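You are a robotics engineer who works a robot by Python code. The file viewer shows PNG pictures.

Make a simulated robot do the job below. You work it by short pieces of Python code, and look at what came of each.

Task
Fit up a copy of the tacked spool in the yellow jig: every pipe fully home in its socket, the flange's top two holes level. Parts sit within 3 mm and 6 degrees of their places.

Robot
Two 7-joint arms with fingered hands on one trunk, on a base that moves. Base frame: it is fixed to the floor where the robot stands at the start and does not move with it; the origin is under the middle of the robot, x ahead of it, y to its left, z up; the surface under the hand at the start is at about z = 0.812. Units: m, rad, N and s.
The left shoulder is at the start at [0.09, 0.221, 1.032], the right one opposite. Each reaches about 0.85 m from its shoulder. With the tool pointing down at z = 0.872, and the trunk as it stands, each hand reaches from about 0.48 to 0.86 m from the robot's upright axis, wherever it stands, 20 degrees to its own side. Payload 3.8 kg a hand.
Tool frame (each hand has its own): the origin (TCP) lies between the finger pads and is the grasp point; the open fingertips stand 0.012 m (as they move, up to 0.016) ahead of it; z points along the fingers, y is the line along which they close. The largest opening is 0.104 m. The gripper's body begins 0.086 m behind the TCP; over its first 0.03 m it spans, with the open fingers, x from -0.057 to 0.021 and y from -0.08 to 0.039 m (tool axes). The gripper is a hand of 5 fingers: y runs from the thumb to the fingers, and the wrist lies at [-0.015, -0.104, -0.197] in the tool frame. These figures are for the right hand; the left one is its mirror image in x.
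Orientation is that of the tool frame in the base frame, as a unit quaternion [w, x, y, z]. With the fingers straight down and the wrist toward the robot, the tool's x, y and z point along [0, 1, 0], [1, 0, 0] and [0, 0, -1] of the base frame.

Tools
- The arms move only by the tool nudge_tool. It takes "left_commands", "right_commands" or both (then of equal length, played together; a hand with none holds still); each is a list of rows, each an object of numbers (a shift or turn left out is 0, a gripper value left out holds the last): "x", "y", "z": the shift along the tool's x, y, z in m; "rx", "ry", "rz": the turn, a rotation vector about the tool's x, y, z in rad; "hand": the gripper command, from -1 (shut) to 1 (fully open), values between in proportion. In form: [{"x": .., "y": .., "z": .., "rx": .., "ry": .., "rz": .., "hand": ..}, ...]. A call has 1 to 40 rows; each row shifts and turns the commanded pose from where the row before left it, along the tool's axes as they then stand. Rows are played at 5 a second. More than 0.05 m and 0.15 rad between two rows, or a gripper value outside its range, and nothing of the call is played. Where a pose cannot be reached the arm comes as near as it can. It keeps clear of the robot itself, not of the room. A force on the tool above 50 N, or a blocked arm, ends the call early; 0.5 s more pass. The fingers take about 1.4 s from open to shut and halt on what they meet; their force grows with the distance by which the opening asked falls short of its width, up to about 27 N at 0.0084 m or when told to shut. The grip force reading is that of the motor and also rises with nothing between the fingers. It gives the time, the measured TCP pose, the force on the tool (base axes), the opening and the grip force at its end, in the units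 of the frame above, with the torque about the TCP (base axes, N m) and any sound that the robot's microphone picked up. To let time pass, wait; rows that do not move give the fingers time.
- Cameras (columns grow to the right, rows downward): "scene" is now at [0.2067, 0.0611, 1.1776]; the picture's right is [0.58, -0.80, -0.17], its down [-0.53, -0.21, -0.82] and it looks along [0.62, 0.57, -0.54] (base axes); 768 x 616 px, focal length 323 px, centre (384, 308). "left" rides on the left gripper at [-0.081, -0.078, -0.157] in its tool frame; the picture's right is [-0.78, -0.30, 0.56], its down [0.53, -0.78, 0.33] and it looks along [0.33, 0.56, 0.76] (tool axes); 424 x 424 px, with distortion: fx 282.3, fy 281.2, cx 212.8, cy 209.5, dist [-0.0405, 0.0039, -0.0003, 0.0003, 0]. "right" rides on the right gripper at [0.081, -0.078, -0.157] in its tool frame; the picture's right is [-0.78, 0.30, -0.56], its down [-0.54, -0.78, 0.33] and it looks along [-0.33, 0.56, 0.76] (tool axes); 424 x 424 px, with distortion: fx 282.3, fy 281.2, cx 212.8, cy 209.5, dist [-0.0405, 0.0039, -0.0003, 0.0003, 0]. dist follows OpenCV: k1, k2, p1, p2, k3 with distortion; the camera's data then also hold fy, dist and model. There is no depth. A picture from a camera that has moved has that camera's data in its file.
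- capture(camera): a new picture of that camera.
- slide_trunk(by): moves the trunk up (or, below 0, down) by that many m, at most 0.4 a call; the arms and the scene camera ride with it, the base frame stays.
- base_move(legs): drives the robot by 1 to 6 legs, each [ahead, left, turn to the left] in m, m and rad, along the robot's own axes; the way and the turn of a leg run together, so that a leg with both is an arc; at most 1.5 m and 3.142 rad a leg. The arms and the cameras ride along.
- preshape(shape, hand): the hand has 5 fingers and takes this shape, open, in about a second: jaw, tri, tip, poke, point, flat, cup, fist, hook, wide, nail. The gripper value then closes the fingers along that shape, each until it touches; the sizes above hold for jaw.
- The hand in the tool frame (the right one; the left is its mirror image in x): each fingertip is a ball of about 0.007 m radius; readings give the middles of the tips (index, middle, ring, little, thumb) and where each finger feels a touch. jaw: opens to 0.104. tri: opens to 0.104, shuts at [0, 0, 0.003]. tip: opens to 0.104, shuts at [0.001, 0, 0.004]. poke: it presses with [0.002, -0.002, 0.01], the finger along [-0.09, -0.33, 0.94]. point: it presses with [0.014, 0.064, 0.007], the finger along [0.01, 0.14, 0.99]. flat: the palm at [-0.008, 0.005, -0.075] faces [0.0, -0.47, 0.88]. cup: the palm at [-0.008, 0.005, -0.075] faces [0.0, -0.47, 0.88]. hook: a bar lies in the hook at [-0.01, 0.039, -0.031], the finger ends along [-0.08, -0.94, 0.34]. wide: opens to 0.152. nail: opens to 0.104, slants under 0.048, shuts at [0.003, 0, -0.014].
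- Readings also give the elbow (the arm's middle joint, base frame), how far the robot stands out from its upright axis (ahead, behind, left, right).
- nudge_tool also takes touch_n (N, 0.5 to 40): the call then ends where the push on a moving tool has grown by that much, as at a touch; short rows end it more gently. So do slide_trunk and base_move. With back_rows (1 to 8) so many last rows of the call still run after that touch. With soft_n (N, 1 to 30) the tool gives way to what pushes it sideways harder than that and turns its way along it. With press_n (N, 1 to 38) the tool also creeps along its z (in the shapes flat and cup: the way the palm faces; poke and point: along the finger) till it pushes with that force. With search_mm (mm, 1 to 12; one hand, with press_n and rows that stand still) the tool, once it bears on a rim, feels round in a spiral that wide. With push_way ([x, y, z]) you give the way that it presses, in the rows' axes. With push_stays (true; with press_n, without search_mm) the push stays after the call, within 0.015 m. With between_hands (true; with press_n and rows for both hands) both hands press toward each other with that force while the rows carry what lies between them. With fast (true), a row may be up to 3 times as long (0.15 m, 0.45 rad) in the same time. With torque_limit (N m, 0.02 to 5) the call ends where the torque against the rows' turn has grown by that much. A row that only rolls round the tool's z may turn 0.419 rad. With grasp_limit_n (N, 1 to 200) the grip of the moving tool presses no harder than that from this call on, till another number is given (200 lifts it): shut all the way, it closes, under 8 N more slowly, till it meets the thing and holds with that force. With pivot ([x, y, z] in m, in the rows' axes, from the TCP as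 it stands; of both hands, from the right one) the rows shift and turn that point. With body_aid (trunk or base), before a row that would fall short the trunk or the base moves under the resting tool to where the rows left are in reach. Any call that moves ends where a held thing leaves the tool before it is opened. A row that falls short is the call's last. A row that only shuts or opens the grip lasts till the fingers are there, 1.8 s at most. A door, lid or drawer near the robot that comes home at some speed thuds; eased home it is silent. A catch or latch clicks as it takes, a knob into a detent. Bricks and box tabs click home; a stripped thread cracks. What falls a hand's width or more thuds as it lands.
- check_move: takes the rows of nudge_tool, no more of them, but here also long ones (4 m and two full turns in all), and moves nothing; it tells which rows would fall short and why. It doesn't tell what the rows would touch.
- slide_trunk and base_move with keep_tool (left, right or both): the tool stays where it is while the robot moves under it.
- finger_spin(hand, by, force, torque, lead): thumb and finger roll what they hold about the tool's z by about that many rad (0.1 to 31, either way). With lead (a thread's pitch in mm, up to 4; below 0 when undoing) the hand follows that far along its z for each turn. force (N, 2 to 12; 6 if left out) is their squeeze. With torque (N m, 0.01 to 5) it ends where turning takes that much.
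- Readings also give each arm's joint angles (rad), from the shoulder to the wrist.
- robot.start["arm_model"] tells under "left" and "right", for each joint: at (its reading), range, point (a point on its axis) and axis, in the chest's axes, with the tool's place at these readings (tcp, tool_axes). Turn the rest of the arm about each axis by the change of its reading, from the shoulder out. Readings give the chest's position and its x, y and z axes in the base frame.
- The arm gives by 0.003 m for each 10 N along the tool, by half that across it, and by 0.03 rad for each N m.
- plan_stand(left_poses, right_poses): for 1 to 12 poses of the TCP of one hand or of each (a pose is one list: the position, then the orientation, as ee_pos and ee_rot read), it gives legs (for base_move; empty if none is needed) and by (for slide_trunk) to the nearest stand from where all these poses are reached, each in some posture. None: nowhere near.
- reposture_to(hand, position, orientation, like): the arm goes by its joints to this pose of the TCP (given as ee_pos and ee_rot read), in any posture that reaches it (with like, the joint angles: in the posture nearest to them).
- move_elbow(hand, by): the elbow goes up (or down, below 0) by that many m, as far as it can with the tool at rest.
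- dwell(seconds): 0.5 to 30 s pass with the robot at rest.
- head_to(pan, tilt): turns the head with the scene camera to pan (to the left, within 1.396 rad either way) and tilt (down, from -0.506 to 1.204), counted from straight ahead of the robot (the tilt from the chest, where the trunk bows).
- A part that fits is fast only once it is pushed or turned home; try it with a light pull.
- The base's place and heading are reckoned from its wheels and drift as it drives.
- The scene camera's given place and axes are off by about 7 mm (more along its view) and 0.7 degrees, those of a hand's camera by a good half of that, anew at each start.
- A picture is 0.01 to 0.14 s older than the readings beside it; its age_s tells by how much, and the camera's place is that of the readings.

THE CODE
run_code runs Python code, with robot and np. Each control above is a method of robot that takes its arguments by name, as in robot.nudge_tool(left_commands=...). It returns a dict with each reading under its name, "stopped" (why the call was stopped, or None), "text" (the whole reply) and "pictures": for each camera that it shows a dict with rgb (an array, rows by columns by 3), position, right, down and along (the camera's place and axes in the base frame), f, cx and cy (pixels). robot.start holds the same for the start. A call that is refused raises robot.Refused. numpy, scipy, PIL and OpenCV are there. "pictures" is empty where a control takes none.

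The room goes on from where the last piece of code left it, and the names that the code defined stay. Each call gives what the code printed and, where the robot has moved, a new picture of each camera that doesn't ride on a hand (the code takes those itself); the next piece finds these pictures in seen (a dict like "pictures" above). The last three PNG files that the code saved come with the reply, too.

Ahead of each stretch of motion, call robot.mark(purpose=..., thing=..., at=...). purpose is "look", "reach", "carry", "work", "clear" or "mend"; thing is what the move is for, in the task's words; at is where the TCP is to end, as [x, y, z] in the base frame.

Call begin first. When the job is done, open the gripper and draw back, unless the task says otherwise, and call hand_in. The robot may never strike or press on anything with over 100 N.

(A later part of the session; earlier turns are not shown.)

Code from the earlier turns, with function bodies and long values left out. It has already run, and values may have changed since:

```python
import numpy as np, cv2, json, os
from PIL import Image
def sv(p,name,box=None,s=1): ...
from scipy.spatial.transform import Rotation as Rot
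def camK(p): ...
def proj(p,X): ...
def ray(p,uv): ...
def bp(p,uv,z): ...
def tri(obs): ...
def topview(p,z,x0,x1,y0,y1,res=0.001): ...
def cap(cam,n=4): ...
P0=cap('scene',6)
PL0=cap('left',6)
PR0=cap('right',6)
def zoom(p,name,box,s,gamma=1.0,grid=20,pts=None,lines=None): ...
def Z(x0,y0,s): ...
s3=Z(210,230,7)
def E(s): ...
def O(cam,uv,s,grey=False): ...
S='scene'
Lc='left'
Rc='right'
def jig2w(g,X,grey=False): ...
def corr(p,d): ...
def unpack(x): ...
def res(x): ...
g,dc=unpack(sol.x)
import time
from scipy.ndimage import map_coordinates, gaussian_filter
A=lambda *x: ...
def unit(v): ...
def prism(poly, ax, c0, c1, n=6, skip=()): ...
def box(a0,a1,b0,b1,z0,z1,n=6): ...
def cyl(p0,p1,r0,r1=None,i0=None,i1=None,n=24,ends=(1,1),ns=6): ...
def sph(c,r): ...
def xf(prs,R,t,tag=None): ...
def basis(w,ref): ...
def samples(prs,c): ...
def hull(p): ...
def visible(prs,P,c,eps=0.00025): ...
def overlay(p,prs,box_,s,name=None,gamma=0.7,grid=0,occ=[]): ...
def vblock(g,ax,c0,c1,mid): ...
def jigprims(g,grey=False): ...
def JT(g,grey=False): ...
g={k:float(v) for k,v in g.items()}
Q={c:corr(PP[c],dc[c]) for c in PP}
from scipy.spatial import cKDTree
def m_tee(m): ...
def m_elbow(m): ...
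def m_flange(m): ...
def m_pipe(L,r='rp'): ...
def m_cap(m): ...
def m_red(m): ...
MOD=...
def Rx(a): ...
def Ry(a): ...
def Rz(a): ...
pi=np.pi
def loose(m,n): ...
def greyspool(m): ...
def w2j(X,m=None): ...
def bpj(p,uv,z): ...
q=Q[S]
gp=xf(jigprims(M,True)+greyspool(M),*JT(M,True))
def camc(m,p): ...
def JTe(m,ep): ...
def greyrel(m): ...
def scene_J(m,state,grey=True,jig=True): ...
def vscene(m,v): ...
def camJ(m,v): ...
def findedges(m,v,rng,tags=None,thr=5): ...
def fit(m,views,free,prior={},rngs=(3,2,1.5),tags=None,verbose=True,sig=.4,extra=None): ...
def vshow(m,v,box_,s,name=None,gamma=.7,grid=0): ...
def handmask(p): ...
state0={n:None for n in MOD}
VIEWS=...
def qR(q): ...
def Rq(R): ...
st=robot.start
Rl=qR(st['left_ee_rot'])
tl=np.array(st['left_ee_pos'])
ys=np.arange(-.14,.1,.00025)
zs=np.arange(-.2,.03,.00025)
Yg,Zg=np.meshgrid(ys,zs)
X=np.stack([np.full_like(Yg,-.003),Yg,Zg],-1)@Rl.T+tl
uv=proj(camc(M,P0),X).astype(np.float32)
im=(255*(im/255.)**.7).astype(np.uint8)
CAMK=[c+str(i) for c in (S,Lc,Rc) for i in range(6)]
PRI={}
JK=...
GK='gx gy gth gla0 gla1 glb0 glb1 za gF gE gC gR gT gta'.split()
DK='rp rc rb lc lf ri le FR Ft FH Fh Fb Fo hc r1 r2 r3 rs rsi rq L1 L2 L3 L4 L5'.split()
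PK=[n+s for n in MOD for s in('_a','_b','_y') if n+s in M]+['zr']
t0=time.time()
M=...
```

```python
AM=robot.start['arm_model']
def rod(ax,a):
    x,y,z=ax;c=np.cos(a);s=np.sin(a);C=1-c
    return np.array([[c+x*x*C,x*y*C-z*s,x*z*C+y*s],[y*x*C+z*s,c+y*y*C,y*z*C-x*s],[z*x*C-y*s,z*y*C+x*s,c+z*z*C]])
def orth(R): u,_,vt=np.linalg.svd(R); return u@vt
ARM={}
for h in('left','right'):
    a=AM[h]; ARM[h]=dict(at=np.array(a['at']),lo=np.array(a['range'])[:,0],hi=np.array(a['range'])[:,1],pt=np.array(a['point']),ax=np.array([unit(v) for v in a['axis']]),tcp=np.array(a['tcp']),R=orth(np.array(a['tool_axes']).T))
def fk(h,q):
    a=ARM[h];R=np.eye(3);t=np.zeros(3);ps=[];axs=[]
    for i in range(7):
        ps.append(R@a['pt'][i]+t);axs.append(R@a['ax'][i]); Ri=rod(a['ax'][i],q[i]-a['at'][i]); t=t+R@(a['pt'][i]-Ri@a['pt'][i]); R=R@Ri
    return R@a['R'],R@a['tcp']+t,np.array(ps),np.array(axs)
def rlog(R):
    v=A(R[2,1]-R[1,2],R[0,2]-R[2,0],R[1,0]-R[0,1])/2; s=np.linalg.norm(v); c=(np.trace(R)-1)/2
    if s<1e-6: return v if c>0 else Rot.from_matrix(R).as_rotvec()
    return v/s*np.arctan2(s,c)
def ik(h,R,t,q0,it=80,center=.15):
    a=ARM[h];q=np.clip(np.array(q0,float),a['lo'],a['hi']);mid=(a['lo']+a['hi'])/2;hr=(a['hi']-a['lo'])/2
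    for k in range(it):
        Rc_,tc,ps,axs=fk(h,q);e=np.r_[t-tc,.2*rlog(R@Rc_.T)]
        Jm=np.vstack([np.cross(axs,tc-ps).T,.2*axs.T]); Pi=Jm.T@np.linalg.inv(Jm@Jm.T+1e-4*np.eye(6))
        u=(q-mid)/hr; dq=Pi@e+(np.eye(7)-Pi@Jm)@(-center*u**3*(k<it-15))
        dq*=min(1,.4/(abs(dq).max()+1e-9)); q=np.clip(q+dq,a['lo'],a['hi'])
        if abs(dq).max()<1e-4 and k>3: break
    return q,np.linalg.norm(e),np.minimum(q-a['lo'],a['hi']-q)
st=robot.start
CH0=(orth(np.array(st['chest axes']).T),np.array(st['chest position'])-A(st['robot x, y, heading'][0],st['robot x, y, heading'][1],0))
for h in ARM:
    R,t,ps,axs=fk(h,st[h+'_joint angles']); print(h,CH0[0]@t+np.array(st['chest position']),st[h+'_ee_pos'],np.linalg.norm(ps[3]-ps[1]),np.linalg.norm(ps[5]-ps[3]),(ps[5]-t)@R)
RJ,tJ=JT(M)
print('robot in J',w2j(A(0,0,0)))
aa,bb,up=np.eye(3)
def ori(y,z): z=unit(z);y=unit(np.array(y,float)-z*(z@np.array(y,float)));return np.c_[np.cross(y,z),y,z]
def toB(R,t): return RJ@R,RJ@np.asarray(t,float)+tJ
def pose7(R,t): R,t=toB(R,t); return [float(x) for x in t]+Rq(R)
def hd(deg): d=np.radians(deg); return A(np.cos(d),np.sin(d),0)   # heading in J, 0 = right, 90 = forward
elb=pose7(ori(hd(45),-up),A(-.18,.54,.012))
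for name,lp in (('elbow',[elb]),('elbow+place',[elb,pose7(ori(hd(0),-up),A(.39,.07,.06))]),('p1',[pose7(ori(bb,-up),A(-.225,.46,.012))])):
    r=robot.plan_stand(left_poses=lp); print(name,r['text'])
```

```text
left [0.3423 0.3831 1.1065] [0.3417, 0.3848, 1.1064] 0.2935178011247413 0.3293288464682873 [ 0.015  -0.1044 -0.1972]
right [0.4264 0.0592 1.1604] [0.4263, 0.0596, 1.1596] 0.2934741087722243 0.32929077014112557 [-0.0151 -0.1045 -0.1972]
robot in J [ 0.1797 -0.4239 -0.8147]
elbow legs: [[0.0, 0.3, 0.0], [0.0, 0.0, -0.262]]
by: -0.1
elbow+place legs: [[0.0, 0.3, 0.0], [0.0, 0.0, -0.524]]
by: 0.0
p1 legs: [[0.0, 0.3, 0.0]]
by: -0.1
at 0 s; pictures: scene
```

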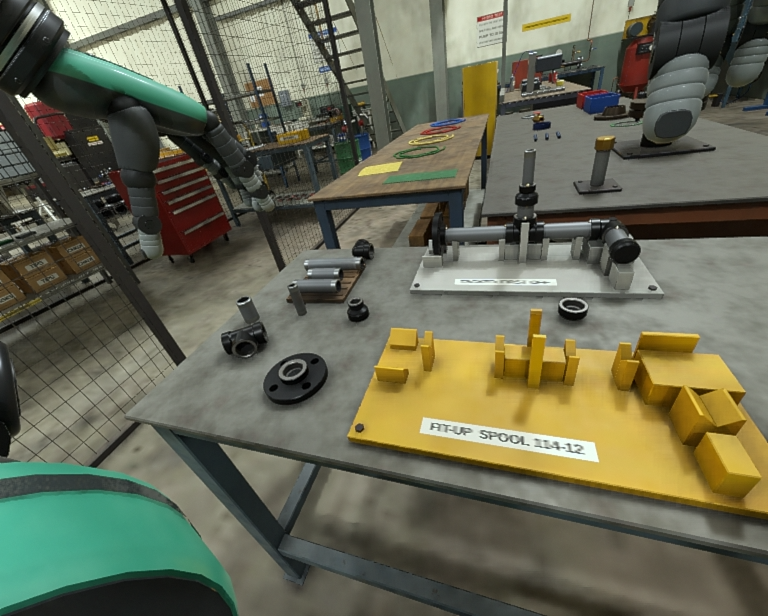

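```python
q=camJ(M,VIEWS[0])
print('foot',bp(q,(294,583),-M['zp']))
for z in(.15,.2,.25): print(z,bp(q,(290,542),z-M['zp']),bp(q,(590,612),z-M['zp']))
print('edge',bp(q,(127,416),-.01),bp(q,(760,545),-.01))
qr=camJ(M,VIEWS[2])
for z in(.2,.3,.4): print('base front',[np.round(bp(camc(M,PR0),u,z),3) for u in((0,378),(50,392),(85,415))])
def standT(a,b,hdg,ch=CH0):
    R=Rz(np.radians(hdg)); return R@ch[0],R@ch[1]+A(a,b,-M['zp'])
SEED={'left':[A(.37,1.456,1.021,2.117,1.733,-1.9,.499),A(.6,.6,.5,1.4,0,0,0),A(.8,.8,.8,1.2,1.2,-1,0),A(.8,.5,0,1.2,-1.2,1,0)],'right':[A(.37,1.456,-1.021,2.117,-1.733,1.9,-.499),A(.6,.6,-.5,1.4,0,0,0),A(.8,.8,-.8,1.2,-1.2,1,0),A(.8,.5,0,1.2,1.2,-1,0)]}
def reach(h,R,t,T,seeds=None):
    best=None
    for s in (seeds or SEED[h]):
        q,e,mg=ik(h,T[0].T@R,T[0].T@(np.asarray(t)-T[1]),s,60)
        sc=mg.min() if e<1e-3 else -e
        if best is None or sc>best[0]: best=(sc,q)
    return best
def tl(v,deg,toward): d=np.radians(deg); return np.asarray(v)*np.cos(d)+np.asarray(toward)*np.sin(d)
run=hd(37);br=hd(-53);za=.06;bc=M['bc']
POS={
'tee pick t40 L':('left',ori(run,tl(-up,40,-br)),A(-.286,.161,.02)),
'tee place far50 L':('left',ori(aa,tl(-up,50,-bb)),A(.231,bc,.067)),
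'tee place near50 L':('left',ori(-aa,tl(-up,50,bb)),A(.231,bc,.067)),
'tee pick t40 R':('right',ori(run,tl(-up,40,-br)),A(-.286,.161,.02)),
'tee place near50 R':('right',ori(-aa,tl(-up,50,bb)),A(.231,bc,.067)),
'p1 pick':('left',ori(bb,-up),A(-.22,.46,.012)),
'p1 pick t20':('left',ori(bb,tl(-up,20,bb)),A(-.22,.46,.012)),
'p1 place':('left',ori(bb,-up),A(.13,bc,za)),
'p2 place':('left',ori(bb,-up),A(.335,bc,za)),
'elbow pick':('left',ori(hd(45),-up),A(-.184,.535,.015)),
'elbow place':('left',ori(hd(45),-up),A(.41,bc,za)),
'p3 place':('left',ori(aa,-up),A(.393,.06,za)),
'flange pick R':('right',ori(hd(150),-up),A(-.132,.091,.008)),
'flange place':('left',ori(tl(bb,10,up),tl(aa,30,-up)),A(.03,bc,za)),
'cap pick R':('right',ori(hd(120),-up),A(.306,.31,0)),
'cap place far R':('right',ori(-aa,tl(-up,40,-bb)),A(.393,.03,za)),
'cap place near R':('right',ori(-aa,tl(-up,45,bb)),A(.393,.03,za)),
'p4 pick':('left',ori(hd(80),-up),A(-.341,.245,.03)),
'p5 place':('left',ori(hd(50),-up),A(.231,bc,.24)),
}
stands=[(.18,-.424,71.7),(.15,-.34,90),(.05,-.33,90),(-.05,-.33,90),(0,-.32,70),(-.1,-.33,65),(.25,-.42,90)]
print(stands)
for n,(h,R,t) in POS.items():
    print('%-20s'%n,' '.join('%7.3f'%reach(h,R,t,standT(*s))[0] for s in stands))
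```

```text
foot [-0.3711 -0.0246 -0.8147]
0.15 [-0.3625  0.0326 -0.6647] [ 0.4015  0.0792 -0.6647]
0.2 [-0.3361  0.0207 -0.6147] [ 0.3908  0.065  -0.6147]
0.25 [-0.3097  0.0087 -0.5647] [ 0.3802  0.0508 -0.5647]
edge [-0.3955 -0.0294 -0.01  ] [ 0.4038 -0.0244 -0.01  ]
base front [array([0.22 , 0.093, 0.2  ]), array([ 0.227, -0.056,  0.2  ]), array([ 0.199, -0.189,  0.2  ])]
base front [array([0.232, 0.097, 0.3  ]), array([ 0.238, -0.038,  0.3  ]), array([ 0.213, -0.16 ,  0.3  ])]
base front [array([0.243, 0.101, 0.4  ]), array([ 0.249, -0.021,  0.4  ]), array([ 0.226, -0.13 ,  0.4  ])]
[(0.18, -0.424, 71.7), (0.15, -0.34, 90), (0.05, -0.33, 90), (-0.05, -0.33, 90), (0, -0.32, 70), (-0.1, -0.33, 65), (0.25, -0.42, 90)]
tee pick t40 L         0.594   0.339   0.094  -0.005  -0.073  -0.175   0.880
tee place far50 L      0.298   0.383   0.050  -0.092   0.439   0.393  -0.016
tee place near50 L     0.125   0.084  -0.094  -0.286   0.000  -0.107   0.208
tee pick t40 R        -0.591  -0.337  -0.203  -0.013  -0.298  -0.164  -0.617
tee place near50 R     0.653   0.018   0.005   0.157   0.286   0.557   0.405
p1 pick               -0.042   0.156   0.756   0.658   0.797   0.716  -0.111
p1 pick t20            0.581   0.975   0.901   0.773   0.827   0.791  -0.085
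p1 place               0.300   0.272   0.225   0.202   0.152   0.096   0.418
p2 place               0.172   0.223  -0.060  -0.193   0.116  -0.075   0.324
elbow pick            -0.154  -0.117  -0.092  -0.079  -0.013   0.187  -0.188
elbow place            0.629   0.228  -0.098  -0.207   0.189  -0.179   0.485
p3 place               0.709   0.345  -0.004  -0.129   0.321   0.034   0.596
flange pick R         -0.179   0.224   0.557   0.382   0.302   0.499  -0.091
flange place           0.402   0.241   0.165   0.245  -0.057  -0.020   0.677
cap pick R            -0.012   0.818   0.868   0.873   0.832   0.545   0.717
cap place far R        0.161   0.281   0.072  -0.036   0.001  -0.087   0.396
cap place near R       0.237  -0.087   0.056   0.339   0.300   0.705  -0.039
p4 pick                0.775   0.850   0.707   0.548   0.408   0.242   0.376
p5 place               0.408   0.493   0.422   0.056   0.397   0.405   0.487
at 0 s; pictures: none, as the robot has not moved
```

```python
def rodb(ax,a):
    K=np.array([[0,-ax[2],ax[1]],[ax[2],0,-ax[0]],[-ax[1],ax[0],0]])
    return np.eye(3)+np.sin(a)[:,None,None]*K+(1-np.cos(a))[:,None,None]*(K@K)
def fkb(h,q):
    a=ARM[h];n=len(q);R=np.tile(np.eye(3),(n,1,1));t=np.zeros((n,3));ps=np.zeros((n,7,3));axs=np.zeros((n,7,3))
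    for i in range(7):
        ps[:,i]=R@a['pt'][i]+t;axs[:,i]=R@a['ax'][i]; R=R@rodb(a['ax'][i],q[:,i]-a['at'][i]); t=ps[:,i]-R@a['pt'][i]
    return R@a['R'],R@a['tcp']+t,ps,axs
def ikb(h,R,t,q0,it=45):
    a=ARM[h];q=np.clip(q0.copy(),a['lo'],a['hi']);mid=(a['lo']+a['hi'])/2;hr=(a['hi']-a['lo'])/2
    for k in range(it):
        Rc_,tc,ps,axs=fkb(h,q);e=np.c_[t-tc,.2*Rot.from_matrix(R@Rc_.transpose(0,2,1)).as_rotvec()]
        Jt=np.concatenate([np.cross(axs,tc[:,None]-ps),.2*axs],2); Jm=Jt.transpose(0,2,1)
        u=(q-mid)/hr; z=-.25*u**5*(k<it-10)
        dq=z+(Jt@np.linalg.solve(Jm@Jt+2e-4*np.eye(6),(e-(Jm@z[...,None])[...,0])[...,None]))[...,0]
        dq*=np.minimum(1,.5/(abs(dq).max(1)+1e-9))[:,None]; q=np.clip(q+dq,a['lo'],a['hi'])
    return q,np.linalg.norm(e,axis=1),ps
SL=np.array([[.37,1.456,1.021,2.117,1.733,-1.9,.499],[.6,.6,.5,1.4,0,0,0],[.8,.8,.8,1.2,1.2,-1,0],[.8,.5,0,1.2,-1.2,1,0],[1.5,1.2,1.5,1.3,0,-1,1.5],[1.5,1.2,1.5,1.3,0,1,-1.5]])
SEEDB={'left':SL,'right':SL*A(1,1,-1,1,-1,-1,-1)}
def reachb(h,items,full=False):
    # items: (R,t,T) in J
    Rs=np.array([T[0].T@R for R,t,T in items]);ts=np.array([T[0].T@(np.asarray(t)-T[1]) for R,t,T in items]);ns=len(SL)
    q,e,ps=ikb(h,np.repeat(Rs,ns,0),np.repeat(ts,ns,0),np.tile(SEEDB[h],(len(items),1)))
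    mg=np.minimum(q-ARM[h]['lo'],ARM[h]['hi']-q).min(1); sc=np.where(e<1.5e-3,mg,-e).reshape(-1,ns); j=sc.argmax(1)
    if full: return sc,q.reshape(-1,ns,7),ps.reshape(-1,ns,7,3)
    return sc.max(1),q.reshape(-1,ns,7)[np.arange(len(j)),j]
def chest(th):
    th=np.radians(th); return Ry(th),A(.198*np.sin(th),0,.853+.198*np.cos(th))
stands=[(a,b,hg) for a in(-.05,.03,.1,.18) for b in(-.3,-.36,-.42) for hg in(50,65,80)]
t0=time.time()
opts=[(hh,tt) for hh in(90,135,180,225) for tt in(0,15)]
it=[];it2=[]
for s in stands:
    T=standT(*s)
    for hh,tt in opts:
        R=Rx(np.radians(tt))@ori(hd(hh),-up); it.append((R,A(-.184,.535,.018),T)); it2.append((Rz(pi)@R,A(.41,bc,.065),T))
s1_=reachb('left',it)[0].reshape(len(stands),-1); s2_=reachb('left',it2)[0].reshape(len(stands),-1)
print(opts,time.time()-t0)
for s,a,b in zip(stands,s1_,s2_): print('%-20s'%str(s),' '.join('%5.2f/%5.2f '%x for x in zip(a,b)))
```

```text
[(90, 0), (90, 15), (135, 0), (135, 15), (180, 0), (180, 15), (225, 0), (225, 15)] 1.1254384517669678
(-0.05, -0.3, 50)     0.85/-0.04   0.90/-0.06   0.55/ 0.46   0.51/ 0.16   0.52/ 0.63   0.49/ 0.61  -0.05/ 0.60  -0.01/ 0.63 
(-0.05, -0.3, 65)     0.77/-0.13   0.94/-0.14   0.47/-0.11   0.52/-0.07  -0.03/ 0.18   0.39/ 0.07  -0.08/ 0.14  -0.04/ 0.12 
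(-0.05, -0.3, 80)     0.68/-0.25   0.99/-0.25  -0.01/-0.14   0.54/-0.15  -0.07/-0.16  -0.04/-0.18  -0.13/-0.12  -0.09/-0.28 
(-0.05, -0.36, 50)    0.78/-0.07   1.05/-0.09   0.71/-0.01   0.62/-0.04  -0.04/ 0.60   0.35/ 0.55  -0.10/ 0.63  -0.06/ 0.62 
(-0.05, -0.36, 65)    0.54/-0.14   1.02/-0.15  -0.01/-0.07   0.69/-0.09  -0.08/-0.01  -0.04/-0.03  -0.14/ 0.11  -0.09/-0.05 
(-0.05, -0.36, 80)   -0.04/-0.30   0.47/-0.27  -0.06/-0.23  -0.02/-0.15  -0.11/-0.18  -0.09/-0.11  -0.18/-0.29  -0.14/-0.20 
(-0.05, -0.42, 50)   -0.01/-0.10   0.80/-0.13  -0.04/-0.04   0.57/-0.06  -0.08/ 0.53  -0.04/-0.00  -0.14/ 0.62  -0.09/ 0.49 
(-0.05, -0.42, 65)   -0.05/-0.16  -0.00/-0.18  -0.07/-0.11  -0.03/-0.11  -0.12/-0.05  -0.09/-0.06  -0.19/-0.06  -0.15/-0.08 
(-0.05, -0.42, 80)   -0.09/-0.30  -0.06/-0.28  -0.11/-0.14  -0.08/-0.20  -0.17/-0.16  -0.13/-0.18  -0.23/-0.28  -0.18/-0.16 
(0.03, -0.3, 50)      0.89/ 0.20   0.91/-0.01   0.62/ 0.66   0.61/ 0.61   0.63/ 0.68   0.59/ 0.69  -0.05/ 0.64  -0.01/ 0.66 
(0.03, -0.3, 65)      0.82/-0.05   1.07/-0.06   0.53/ 0.31   0.61/ 0.06  -0.02/ 0.50   0.46/ 0.47  -0.08/ 0.47  -0.04/ 0.48 
(0.03, -0.3, 80)      0.70/-0.16   1.11/-0.18   0.28/-0.11   0.64/-0.17  -0.06/ 0.08  -0.02/-0.02  -0.10/ 0.06  -0.08/ 0.02 
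(0.03, -0.36, 50)     0.83/-0.02   1.04/-0.04   0.73/ 0.58   0.75/ 0.45  -0.04/ 0.69   0.48/ 0.67  -0.10/ 0.70  -0.06/ 0.69 
(0.03, -0.36, 65)     0.47/-0.07   0.99/-0.09  -0.01/-0.01   0.73/-0.04  -0.06/ 0.46  -0.03/ 0.39  -0.13/ 0.48  -0.09/ 0.46 
(0.03, -0.36, 80)    -0.04/-0.19   0.50/-0.20  -0.05/-0.10  -0.01/-0.12  -0.12/-0.05  -0.08/-0.08  -0.17/ 0.02  -0.12/-0.07 
(0.03, -0.42, 50)    -0.02/-0.05   0.68/-0.07  -0.04/ 0.45   0.57/-0.02  -0.08/ 0.69  -0.04/ 0.63  -0.15/ 0.77  -0.11/ 0.61 
(0.03, -0.42, 65)    -0.05/-0.10  -0.00/-0.13  -0.07/-0.05  -0.03/-0.07  -0.11/ 0.37  -0.08/-0.01  -0.17/ 0.46  -0.14/ 0.37 
(0.03, -0.42, 80)    -0.09/-0.22  -0.05/-0.21  -0.11/-0.12  -0.07/-0.15  -0.16/-0.04  -0.12/-0.09  -0.22/-0.09  -0.18/-0.12 
(0.1, -0.3, 50)       0.88/ 0.33   0.94/ 0.21   0.69/ 0.64   0.74/ 0.65   0.58/ 0.59   0.67/ 0.67  -0.06/ 0.48  -0.01/ 0.60 
(0.1, -0.3, 65)       0.84/ 0.15   1.15/-0.02   0.62/ 0.62   0.65/ 0.56  -0.02/ 0.71   0.56/ 0.70  -0.08/ 0.70  -0.04/ 0.72 
(0.1, -0.3, 80)       0.60/-0.06   1.05/-0.11   0.36/ 0.10   0.70/-0.06  -0.06/ 0.35  -0.01/ 0.30  -0.11/ 0.33  -0.07/ 0.32 
(0.1, -0.36, 50)      0.62/ 0.20   1.05/-0.02   0.62/ 0.60   0.87/ 0.52  -0.04/ 0.67   0.39/ 0.66  -0.10/ 0.61  -0.06/ 0.63 
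(0.1, -0.36, 65)     -0.00/-0.03   0.89/-0.05  -0.01/ 0.53   0.82/ 0.36  -0.06/ 0.70  -0.02/ 0.65  -0.13/ 0.73  -0.09/ 0.72 
(0.1, -0.36, 80)     -0.04/-0.12   0.33/-0.13  -0.05/-0.11  -0.01/-0.08  -0.10/ 0.29  -0.07/ 0.19  -0.17/ 0.32  -0.12/ 0.27 
(0.1, -0.42, 50)     -0.05/-0.01   0.37/-0.04  -0.04/ 0.51   0.39/ 0.36  -0.09/ 0.67  -0.05/ 0.62  -0.15/ 0.70  -0.11/ 0.63 
(0.1, -0.42, 65)     -0.06/-0.06  -0.02/-0.08  -0.06/-0.00  -0.02/-0.03  -0.11/ 0.64  -0.07/ 0.55  -0.18/ 0.70  -0.14/ 0.62 
(0.1, -0.42, 80)     -0.10/-0.15  -0.06/-0.15  -0.11/-0.06  -0.07/-0.10  -0.15/ 0.14  -0.12/-0.03  -0.21/ 0.27  -0.18/ 0.13 
(0.18, -0.3, 50)      0.89/ 0.35   1.03/ 0.27   0.77/ 0.64   0.79/ 0.64   0.18/ 0.35   0.85/ 0.50  -0.07/ 0.22  -0.02/ 0.34 
(0.18, -0.3, 65)      0.78/ 0.30   1.11/ 0.15   0.73/ 0.66   0.79/ 0.61  -0.02/ 0.60   0.65/ 0.67  -0.09/ 0.46  -0.05/ 0.59 
(0.18, -0.3, 80)      0.16/ 0.02   0.90/-0.03  -0.00/ 0.46   0.80/ 0.37  -0.05/ 0.60  -0.02/ 0.56  -0.13/ 0.60  -0.08/ 0.61 
(0.18, -0.36, 50)    -0.01/ 0.26   0.77/ 0.13  -0.00/ 0.59   0.90/ 0.53  -0.05/ 0.53  -0.01/ 0.63  -0.11/ 0.36  -0.07/ 0.51 
(0.18, -0.36, 65)    -0.03/ 0.16   0.63/-0.05  -0.03/ 0.58   0.69/ 0.47  -0.07/ 0.68  -0.03/ 0.63  -0.14/ 0.61  -0.10/ 0.67 
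(0.18, -0.36, 80)    -0.06/-0.04  -0.02/-0.06  -0.06/ 0.33  -0.02/-0.00  -0.11/ 0.56  -0.07/ 0.49  -0.18/ 0.61  -0.14/ 0.57 
(0.18, -0.42, 50)    -0.07/ 0.14  -0.03/-0.03  -0.05/ 0.52  -0.01/ 0.41  -0.10/ 0.65  -0.06/ 0.59  -0.15/ 0.53  -0.12/ 0.56 
(0.18, -0.42, 65)    -0.09/-0.02  -0.04/-0.06  -0.07/ 0.48  -0.04/ 0.25  -0.12/ 0.67  -0.08/ 0.59  -0.17/ 0.69  -0.12/ 0.59 
(0.18, -0.42, 80)    -0.11/-0.08  -0.09/-0.09  -0.11/-0.02  -0.07/-0.05  -0.16/ 0.47  -0.12/ 0.36  -0.21/ 0.57  -0.18/ 0.46
at 0 s; pictures: none, as the robot has not moved
```

```python
POS={
'tee pick t40 L':('left',ori(run,tl(-up,40,-br)),A(-.286,.161,.02)),
'tee place far50 L':('left',ori(aa,tl(-up,50,-bb)),A(.231,bc,.067)),
'tee place near50 L':('left',ori(-aa,tl(-up,50,bb)),A(.231,bc,.067)),
'tee place near70 L':('left',ori(-aa,tl(-up,70,bb)),A(.231,bc,.067)),
'p1 pick':('left',ori(bb,-up),A(-.22,.46,.012)),
'p1 pick t15':('left',ori(bb,tl(-up,15,bb)),A(-.22,.46,.012)),
'p1 place':('left',ori(bb,-up),A(.13,bc,za)),
'p1 place t-10':('left',ori(bb,tl(-up,10,-bb)),A(.13,bc,za)),
'p1 carry':('left',ori(bb,-up),A(.13,bc,.16)),
'p2 place':('left',ori(bb,-up),A(.335,bc,za)),
'p2 carry':('left',ori(bb,-up),A(.335,bc,.16)),
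'elbow pick':('left',ori(hd(135),-up),A(-.184,.535,.015)),
'elbow pick t10':('left',Rx(.17)@ori(hd(135),-up),A(-.184,.535,.015)),
'elbow place':('left',ori(hd(-45),-up),A(.41,bc,za)),
'p3 place':('left',ori(aa,-up),A(.393,.06,za)),
'flange pick R150':('right',ori(hd(150),-up),A(-.132,.091,.008)),
'flange pick R180':('right',ori(hd(180),-up),A(-.132,.091,.008)),
'flange give ydown':('right',ori(-up,-aa),A(.05,.15,.25)),
'flange give yup':('right',ori(up,-aa),A(.05,.15,.25)),
'flange give yfwd':('right',ori(bb,-aa),A(.05,.15,.25)),
'flange take':('left',ori(tl(bb,10,up),tl(aa,30,-up)),A(.03,bc,.25)),
'flange place':('left',ori(tl(bb,10,up),tl(aa,30,-up)),A(.03,bc,za)),
'cap pick R':('right',ori(hd(120),-up),A(.306,.31,0)),
'cap place far R':('right',ori(-aa,tl(-up,40,-bb)),A(.393,.03,za)),
'cap place far L':('left',ori(aa,tl(-up,40,-bb)),A(.393,.03,za)),
'cap place near R':('right',ori(-aa,tl(-up,45,bb)),A(.393,.03,za)),
'p4 pick':('left',ori(hd(80),-up),A(-.341,.245,.03)),
'red pick':('left',ori(hd(60),-up),A(-.09,.275,.02)),
'p5 place':('left',ori(hd(30),-up),A(.231,bc,.24)),
}
stands=[(.18,-.424,71.7),(.1,-.3,65),(.14,-.3,71.7),(.14,-.33,65),(.1,-.34,62),(.18,-.32,65),(.2,-.3,71.7),(.1,-.36,71.7),(.05,-.42,71.7)]
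print(stands)
for n,(h,R,t) in POS.items():
    print('%-20s'%n,' '.join('%7.2f'%x for x in reachb(h,[(R,t,standT(*s)) for s in stands])[0]))
```

```text
[(0.18, -0.424, 71.7), (0.1, -0.3, 65), (0.14, -0.3, 71.7), (0.14, -0.33, 65), (0.1, -0.34, 62), (0.18, -0.32, 65), (0.2, -0.3, 71.7), (0.1, -0.36, 71.7), (0.05, -0.42, 71.7)]
tee pick t40 L          0.59    0.08    0.18    0.26    0.17    0.38    0.38    0.19    0.25
tee place far50 L       0.32    0.47    0.43    0.40    0.41    0.39    0.38    0.35   -0.00
tee place near50 L      0.19    0.14    0.16    0.16    0.15    0.17    0.19    0.14    0.11
tee place near70 L      0.16    0.05    0.07    0.10    0.08    0.14    0.14    0.05    0.03
p1 pick                -0.05    0.90    0.88    0.89    0.88    0.88    0.90    0.91   -0.00
p1 pick t15             0.33    0.86    0.99    1.04    0.99    1.09    1.12    1.22    0.90
p1 place                0.30   -0.01   -0.01   -0.01    0.04   -0.04   -0.04    0.24    0.44
p1 place t-10           0.37    0.08    0.09    0.08    0.15   -0.00   -0.00    0.35    0.44
p1 carry                0.39    0.10    0.11    0.09    0.16    0.00    0.00    0.31    0.39
p2 place                0.49    0.41    0.43    0.40    0.21    0.37    0.39    0.47    0.37
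p2 carry                0.43    0.34    0.37    0.34    0.29    0.31    0.34    0.41    0.34
elbow pick             -0.09    0.62    0.65    0.57    0.60    0.60    0.60   -0.03   -0.08
elbow pick t10         -0.07    0.57    0.64    0.71    0.70    0.78    0.72    0.31   -0.06
elbow place             0.41    0.62    0.56    0.62    0.61    0.64    0.66    0.25   -0.06
p3 place                0.70    0.59    0.56    0.51    0.62    0.36    0.36    0.61    0.43
flange pick R150       -0.13   -0.07   -0.07   -0.16   -0.12   -0.23   -0.19   -0.02    0.06
flange pick R180       -0.18   -0.08   -0.08   -0.18   -0.16   -0.20   -0.20   -0.06   -0.04
flange give ydown       0.27    0.63    0.69    0.46    0.46    0.37    0.52    0.67    0.61
flange give yup         0.19    0.60    0.66    0.42    0.40    0.33    0.49    0.63    0.54
flange give yfwd        0.51    0.43    0.38    0.60    0.64    0.48    0.48    0.56    0.78
flange take             0.42   -0.05   -0.01    0.04   -0.00    0.10    0.10    0.10    0.28
flange place            0.40   -0.07   -0.02    0.01   -0.01    0.07    0.07    0.08    0.26
cap pick R             -0.01    0.68    0.81    0.49    0.41    0.45    0.68    0.67   -0.01
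cap place far R         0.20    0.26    0.35    0.29    0.17    0.38    0.48    0.20   -0.02
cap place far L         0.54    0.71    0.68    0.68    0.69    0.62    0.62    0.54    0.27
cap place near R        0.24    0.04   -0.06    0.06    0.20   -0.01   -0.11    0.14    0.44
p4 pick                 0.85    0.57    0.61    0.61    0.60    0.60    0.62    0.67    0.80
red pick                0.87    0.28    0.38    0.44    0.41    0.47    0.47    0.57    0.77
p5 place                0.51    0.46    0.47    0.46    0.48    0.38    0.38    0.54    0.55
at 0 s; pictures: none, as the robot has not moved
```

```python
qd=[0,.7071,.7071,0]
for x in(.78,.8,.82,.84,.86,.88,.9,.92,.94,.96,1.0,1.04):
    r=robot.plan_stand(left_poses=[[x,.22,.83]+qd]); print(x,r['text'].replace('\n',' '), reachb('left',[(qR(qd),A(x,.22,.83),CH0)])[0])
for x in(.5,.46,.42,.38,.34):
    r=robot.plan_stand(left_poses=[[x,.2,.875]+qd]); print(x,r['text'].replace('\n',' '), reachb('left',[(qR(qd),A(x,.2,.875),CH0)])[0])
def rowsto(cur,R,t):
    R0,t0=cur; d=R0.T@(t-t0); w=rlog(R0.T@R)
    return dict(x=float(d[0]),y=float(d[1]),z=float(d[2]),rx=float(w[0]),ry=float(w[1]),rz=float(w[2]))
cur=(qR(st['left_ee_rot']),np.array(st['left_ee_pos'])); rows=[]
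for R,t in [(POS['tee pick t40 L'][1],A(-.25,.11,.12)),POS['tee pick t40 L'][1:],(POS['tee pick t40 L'][1],A(-.28,.16,.12)),(POS['tee place far50 L'][1],A(.231,bc,.16)),POS['tee place far50 L'][1:]]:
    Tn=toB(R,t); rows.append(rowsto(cur,*Tn)); cur=Tn
r=robot.check_move(left_commands=rows); print(r)
```

```text
0.78 legs: [[0.075, 0.0, 0.0]] by: -0.1 [0.7556]
0.8 legs: [[0.075, 0.0, 0.0]] by: -0.1 [0.6706]
0.82 legs: [[0.075, 0.0, 0.0], [0.0, 0.0, -0.262]] by: 0.0 [0.2706]
0.84 legs: [[0.075, 0.0, 0.0], [0.0, 0.0, -0.262]] by: -0.1 [-0.0187]
0.86 legs: [[0.075, 0.0, 0.0], [0.0, 0.0, -0.524]] by: 0.0 [-0.037]
0.88 legs: [[0.075, 0.0, 0.0], [0.0, 0.0, -0.524]] by: -0.1 [-0.0545]
0.9 legs: [[0.075, 0.075, 0.0], [0.0, 0.0, -0.524]] by: -0.1 [-0.0775]
0.92 legs: [[0.075, 0.075, 0.0], [0.0, 0.0, -0.524]] by: -0.1 [-0.0938]
0.94 legs: [[0.075, 0.075, 0.0], [0.0, 0.0, -0.524]] by: -0.1 [-0.1125]
0.96 legs: [[0.075, 0.075, 0.0], [0.0, 0.0, -0.524]] by: -0.1 [-0.1301]
1.0 legs: [[0.15, -0.15, 0.0], [0.0, 0.0, -0.524]] by: -0.1 [-0.1655]
1.04 legs: None by: None [-0.2009]
0.5 legs: [] by: 0.0 [0.1964]
0.46 legs: [] by: 0.0 [0.0523]
0.42 legs: [] by: 0.1 [-0.036]
0.38 legs: [[-0.075, 0.0, 0.0]] by: 0.0 [-0.0775]
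0.34 legs: [] by: 0.2 [-0.1309]
{'stopped': None, 'text': 'left hand would fall short: row 4, 5 (row 4: joint 1, 2 at its end (1 is at the shoulder); short by 0.011 m and 0.035 rad; another posture of the arm reaches the last pose; with body_aid the robot looks for a place from which the rows are in reach)\nleft fingertips at the last pose, as now bent (base frame): [[0.571, 0.073, 0.885], [0.581, 0.075, 0.871], [0.595, 0.078, 0.861], [0.617, 0.089, 0.862], [0.539, 0.185, 0.881]]', 'left hand would fall short': 'row 4, 5 (row 4: joint 1, 2 at its end (1 is at the shoulder); short by 0.011 m and 0.035 rad; another posture of the arm reaches the last pose; with body_aid the robot looks for a place from which the rows are in reach)', 'left fingertips at the last pose, as now bent (base frame)': [[0.571, 0.073, 0.885], [0.581, 0.075, 0.871], [0.595, 0.078, 0.861], [0.617, 0.089, 0.862], [0.539, 0.185, 0.881]], 'pictures': {}}
at 0 s; pictures: scene
```

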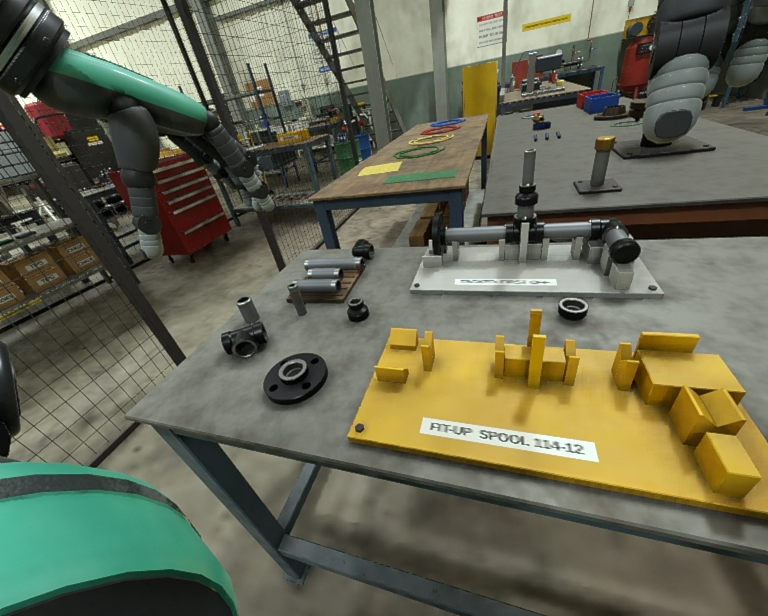

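```python
from scipy.interpolate import PchipInterpolator
EP=0; LAST=dict(robot.start)
def upd(r):
    for k,v in r.items():
        if k!='pictures': LAST[k]=v
    return r
def curB(h): return qR(LAST[h+'_ee_rot']),np.array(LAST[h+'_ee_pos'],float)
def curJ(h,m=None,rd=None,ep=None):
    rd=rd or LAST; R,t=JTe(m or M,EP if ep is None else ep); return R.T@qR(rd[h+'_ee_rot']),(np.array(rd[h+'_ee_pos'])-t)@R
def JB(t): R,t0=JTe(M,EP); return [float(x) for x in R@np.asarray(t)+t0]
def rexp(w): return Rot.from_rotvec(w).as_matrix()
def path(start,wps,v=.035,w=.11,n=None,ease=True):
    # smooth path through waypoints (R,t); returns the list of poses, one a row
    ps=[start]+list(wps); d=[max(np.linalg.norm(b[1]-a[1])/v,np.linalg.norm(rlog(a[0].T@b[0]))/w,1e-3) for a,b in zip(ps,ps[1:])]
    s=np.r_[0,np.cumsum(d)]; qs=[np.array(Rq(p[0])) for p in ps]
    for i in range(1,len(qs)):
        if qs[i]@qs[i-1]<0: qs[i]=-qs[i]
    Y=np.c_[np.array([p[1] for p in ps]),np.array(qs)]
    from scipy.interpolate import CubicHermiteSpline
    sl=np.diff(Y,axis=0)/np.diff(s)[:,None]; D=np.zeros_like(Y); D[0]=sl[0];D[-1]=sl[-1]
    if len(ps)>2: D[1:-1]=PchipInterpolator(s,Y).derivative()(s[1:-1])
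    f=CubicHermiteSpline(s,Y,D); sf=np.linspace(0,s[-1],400); Yf=f(sf); Yf[:,3:]/=np.linalg.norm(Yf[:,3:],axis=1)[:,None]
    al=np.r_[0,np.cumsum(np.maximum(np.linalg.norm(np.diff(Yf[:,:3],axis=0),axis=1)/v,2*np.linalg.norm(np.diff(Yf[:,3:],axis=0),axis=1)/w)+1e-9)]
    N=n or max(1,int(np.ceil(al[-1]+(1.6 if ease and al[-1]>1.5 else 0)-1e-6))); k=np.arange(N)+.5
    sp=np.minimum(1,np.minimum(k+.25,N-k+.25)/2.2) if ease else np.ones(N); u=np.cumsum(sp)/sp.sum()
    Yr=f(np.interp(u*al[-1],al,sf)); return [(qR(unit(y[3:])),y[:3]) for y in Yr]
def torows(start,poses,hand=None):
    rows=[];c=start
    for i,p in enumerate(poses):
        r=rowsto(c,*p); c=p
        if hand is not None: r['hand']=float(hand[0]+(hand[1]-hand[0])*min(1,(i+1)/max(1,len(poses)*.7))) if isinstance(hand,tuple) else float(hand)
        rows.append(r)
    return rows
def op2h(o,full=.104): return float(np.clip(2*o/full-1,-1,1))
def rep(r,hs=('left','right')):
    if r.get('stopped'): print('STOPPED',r['stopped'])
    Rj=JTe(M,EP)[0]
    for h in hs:
        R,t=curJ(h); print(h,'t=%.1f'%LAST['t'],'J',t,'y',np.round(R[:,1],3),'z',np.round(R[:,2],3),'F',np.round(np.array(LAST[h+'_ft_force'])@Rj,1),'M',np.round(np.array(LAST[h+'_moment'])@Rj,2),'open',LAST[h+'_opening'],'grip',LAST[h+'_gripper_force'],'q',np.round(LAST[h+'_joint angles'],2))
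    known=set(robot.start)|{'pictures'}
    for k in r:
        if k not in known: print('  ',k,':',r[k])
def go(h,wps,hand=None,v=.035,w=.11,n=None,tail=0,ease=True,check=True,**kw):
    s=curJ(h); rows=torows(s,path(s,wps,v,w,n,ease),hand)+[{}]*tail
    rows=[r if r else dict(x=0.) for r in rows]
    if check:
        c=robot.check_move(**{h+'_commands':rows})
        if 'short' in c['text']: print('NOT RUN',c['text'].split('\n')[0]); return None
    r=upd(robot.nudge_tool(**{h+'_commands':rows},**kw)); rep(r,(h,)); return r
def chk(h,wps,start=None,**kw):
    s=start or curJ(h); ps=path(s,wps,**kw); rows=torows(s,ps)
    if start is not None: rows=torows(curJ(h),[start])+rows
    c=robot.check_move(**{h+'_commands':rows[:40]}); print(len(rows),c['text']); return c
def back(P,d): return (P[0],P[1]-d*P[0][:,2])
def lift(P,d): return (P[0],P[1]+d*up)
def mul(P,Q): return (P[0]@Q[0],P[0]@Q[1]+P[1])
def inv(P): return (P[0].T,-P[0].T@P[1])
def teegrasp(m,t=50,d=.016):
    Rt,tt=loose(m,'tee'); run,br=Rt[:,0],Rt[:,2]; R=ori(run,tl(-up,t,-br)); return (R,tt-d*R[:,2]-.0025*R[:,0])
Gt=teegrasp(M); Ht=mul(inv(loose(M,'tee')),Gt); Pt=mul((np.eye(3),A(M['ta'],M['bc'],M['za'])),Ht)
print(Gt,Pt)
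c=chk('left',[back(Gt,.09),Gt],v=.05,w=.15); print(JB(Gt[1]+Gt[0]@A(.0005,-.0583,.0024)))
mid=(ori(hd(30),-up),A(-.03,.14,.15))
chk('left',[back(Gt,.09),Gt,lift(Gt,.08),mid,lift(Pt,.08),Pt],v=.1,w=.2);
```

```text
(array([[-0.3873,  0.7981, -0.4615],
       [ 0.513 ,  0.6025,  0.6114],
       [ 0.766 ,  0.    , -0.6428]]), array([-0.2779,  0.15  ,  0.0201])) (array([[ 0.    ,  1.    ,  0.    ],
       [ 0.766 ,  0.    , -0.6428],
       [-0.6428, -0.    , -0.766 ]]), array([0.2311, 0.1561, 0.0735]))
12 every row is in reach
left fingertips at the last pose, as now bent (base frame): [[0.448, 0.579, 0.829], [0.456, 0.588, 0.841], [0.461, 0.594, 0.857], [0.456, 0.592, 0.881], [0.354, 0.648, 0.834]]
[0.3541337074625328, 0.6497479264286687, 0.8336738351668336]
19 every row is in reach
left fingertips at the last pose, as now bent (base frame): [[0.579, 0.076, 0.891], [0.591, 0.078, 0.879], [0.606, 0.082, 0.871], [0.628, 0.093, 0.876], [0.547, 0.188, 0.888]]
at 0 s; pictures: scene
```

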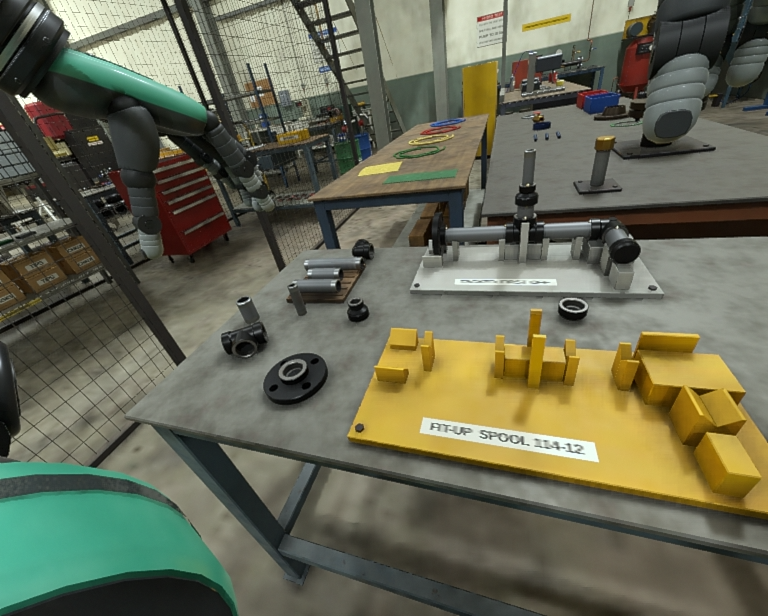

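```python
robot.mark(purpose='reach',thing='tee',at=JB(Gt[1]))
r=upd(robot.preshape(shape='tri',hand='left')); print(r['text'])
pre=back(Gt,.08); ps=path(curJ('left'),[pre],n=10,ease=False)
r=go('left',[ps[4]])
def snap(cam,state,n=3,**kw):
    p=cap(cam,n); v=dict(p=p,ep=EP,state=dict(state),rd=dict(LAST),**kw)
    if cam!='scene': v['mask']=handmask(p)
    return v
STATE=dict(state0)
v1=snap('left',STATE); vshow(M,v1,(0,0,424,424),3,'a.png',.8);
```

```text
t: 0.9
left_ee_pos: [0.3416, 0.3848, 1.1064]
left_ee_rot: [0.0, 0.707, 0.707, 0.0]
left_ft_force: [0.3, 0.3, -1.1]
left_moment: [-0.01, -0.01, 0.03]
left_opening: 0.1022
left_gripper_force: 0.1
left_shape: tri
left_fingertips: [[-0.0087, 0.0586, 0.0026], [0.0089, 0.0588, 0.0041], [0.0247, -0.0065, -0.0536], [0.0366, -0.0096, -0.0546], [0.0005, -0.0583, 0.0024]]
left_joint angles: [0.37, 1.456, 1.021, 2.117, 1.733, -2.011, 0.499]
left_elbow: [0.1055, 0.5156, 1.0229]
right_ee_pos: [0.4262, 0.0595, 1.1596]
right_ee_rot: [0.0, 0.707, 0.707, 0.001]
right_ft_force: [0.1, 0.8, 0.0]
right_moment: [0.01, 0.0, 0.0]
right_opening: 0.1035
right_gripper_force: 0.1
right_shape: jaw
right_fingertips: [[0.0051, 0.0582, 0.0028], [-0.0113, 0.0593, 0.0037], [-0.0281, 0.0593, 0.0006], [-0.0429, 0.0573, -0.0186], [0.0002, -0.0593, 0.0013]]
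right_joint angles: [2.407, 0.162, -1.117, 1.576, -1.672, 2.007, -1.773]
right_elbow: [0.3337, -0.2428, 1.198]
trunk travel left (down, up): [-0.125, 0.331]
robot x, y, heading: [-0.0033, -0.0015, -0.0]
stands out: [0.503, 0.316, 0.58, 0.311]
chest position: [0.0525, -0.0004, 1.0429]
chest axes: [[0.9593, 0.0, -0.2825], [0.0, 1.0, -0.0001], [0.2825, 0.0001, 0.9593]]
head pan, tilt: [0.649, 0.351]
left t=2.7 J [-0.1584  0.0622  0.182 ] y [0.58  0.812 0.066] z [-0.308  0.294 -0.905] F [ 0.3  0.4 -0.7] M [0.02 0.03 0.  ] open 0.1022 grip 0.1 q [-0.05  0.97  1.3   2.36  1.33 -1.82 -0.31]
   left joints allow a turn about the tool's z of : [1.222, -0.349]
at 3 s; pictures: scene, a.png
```

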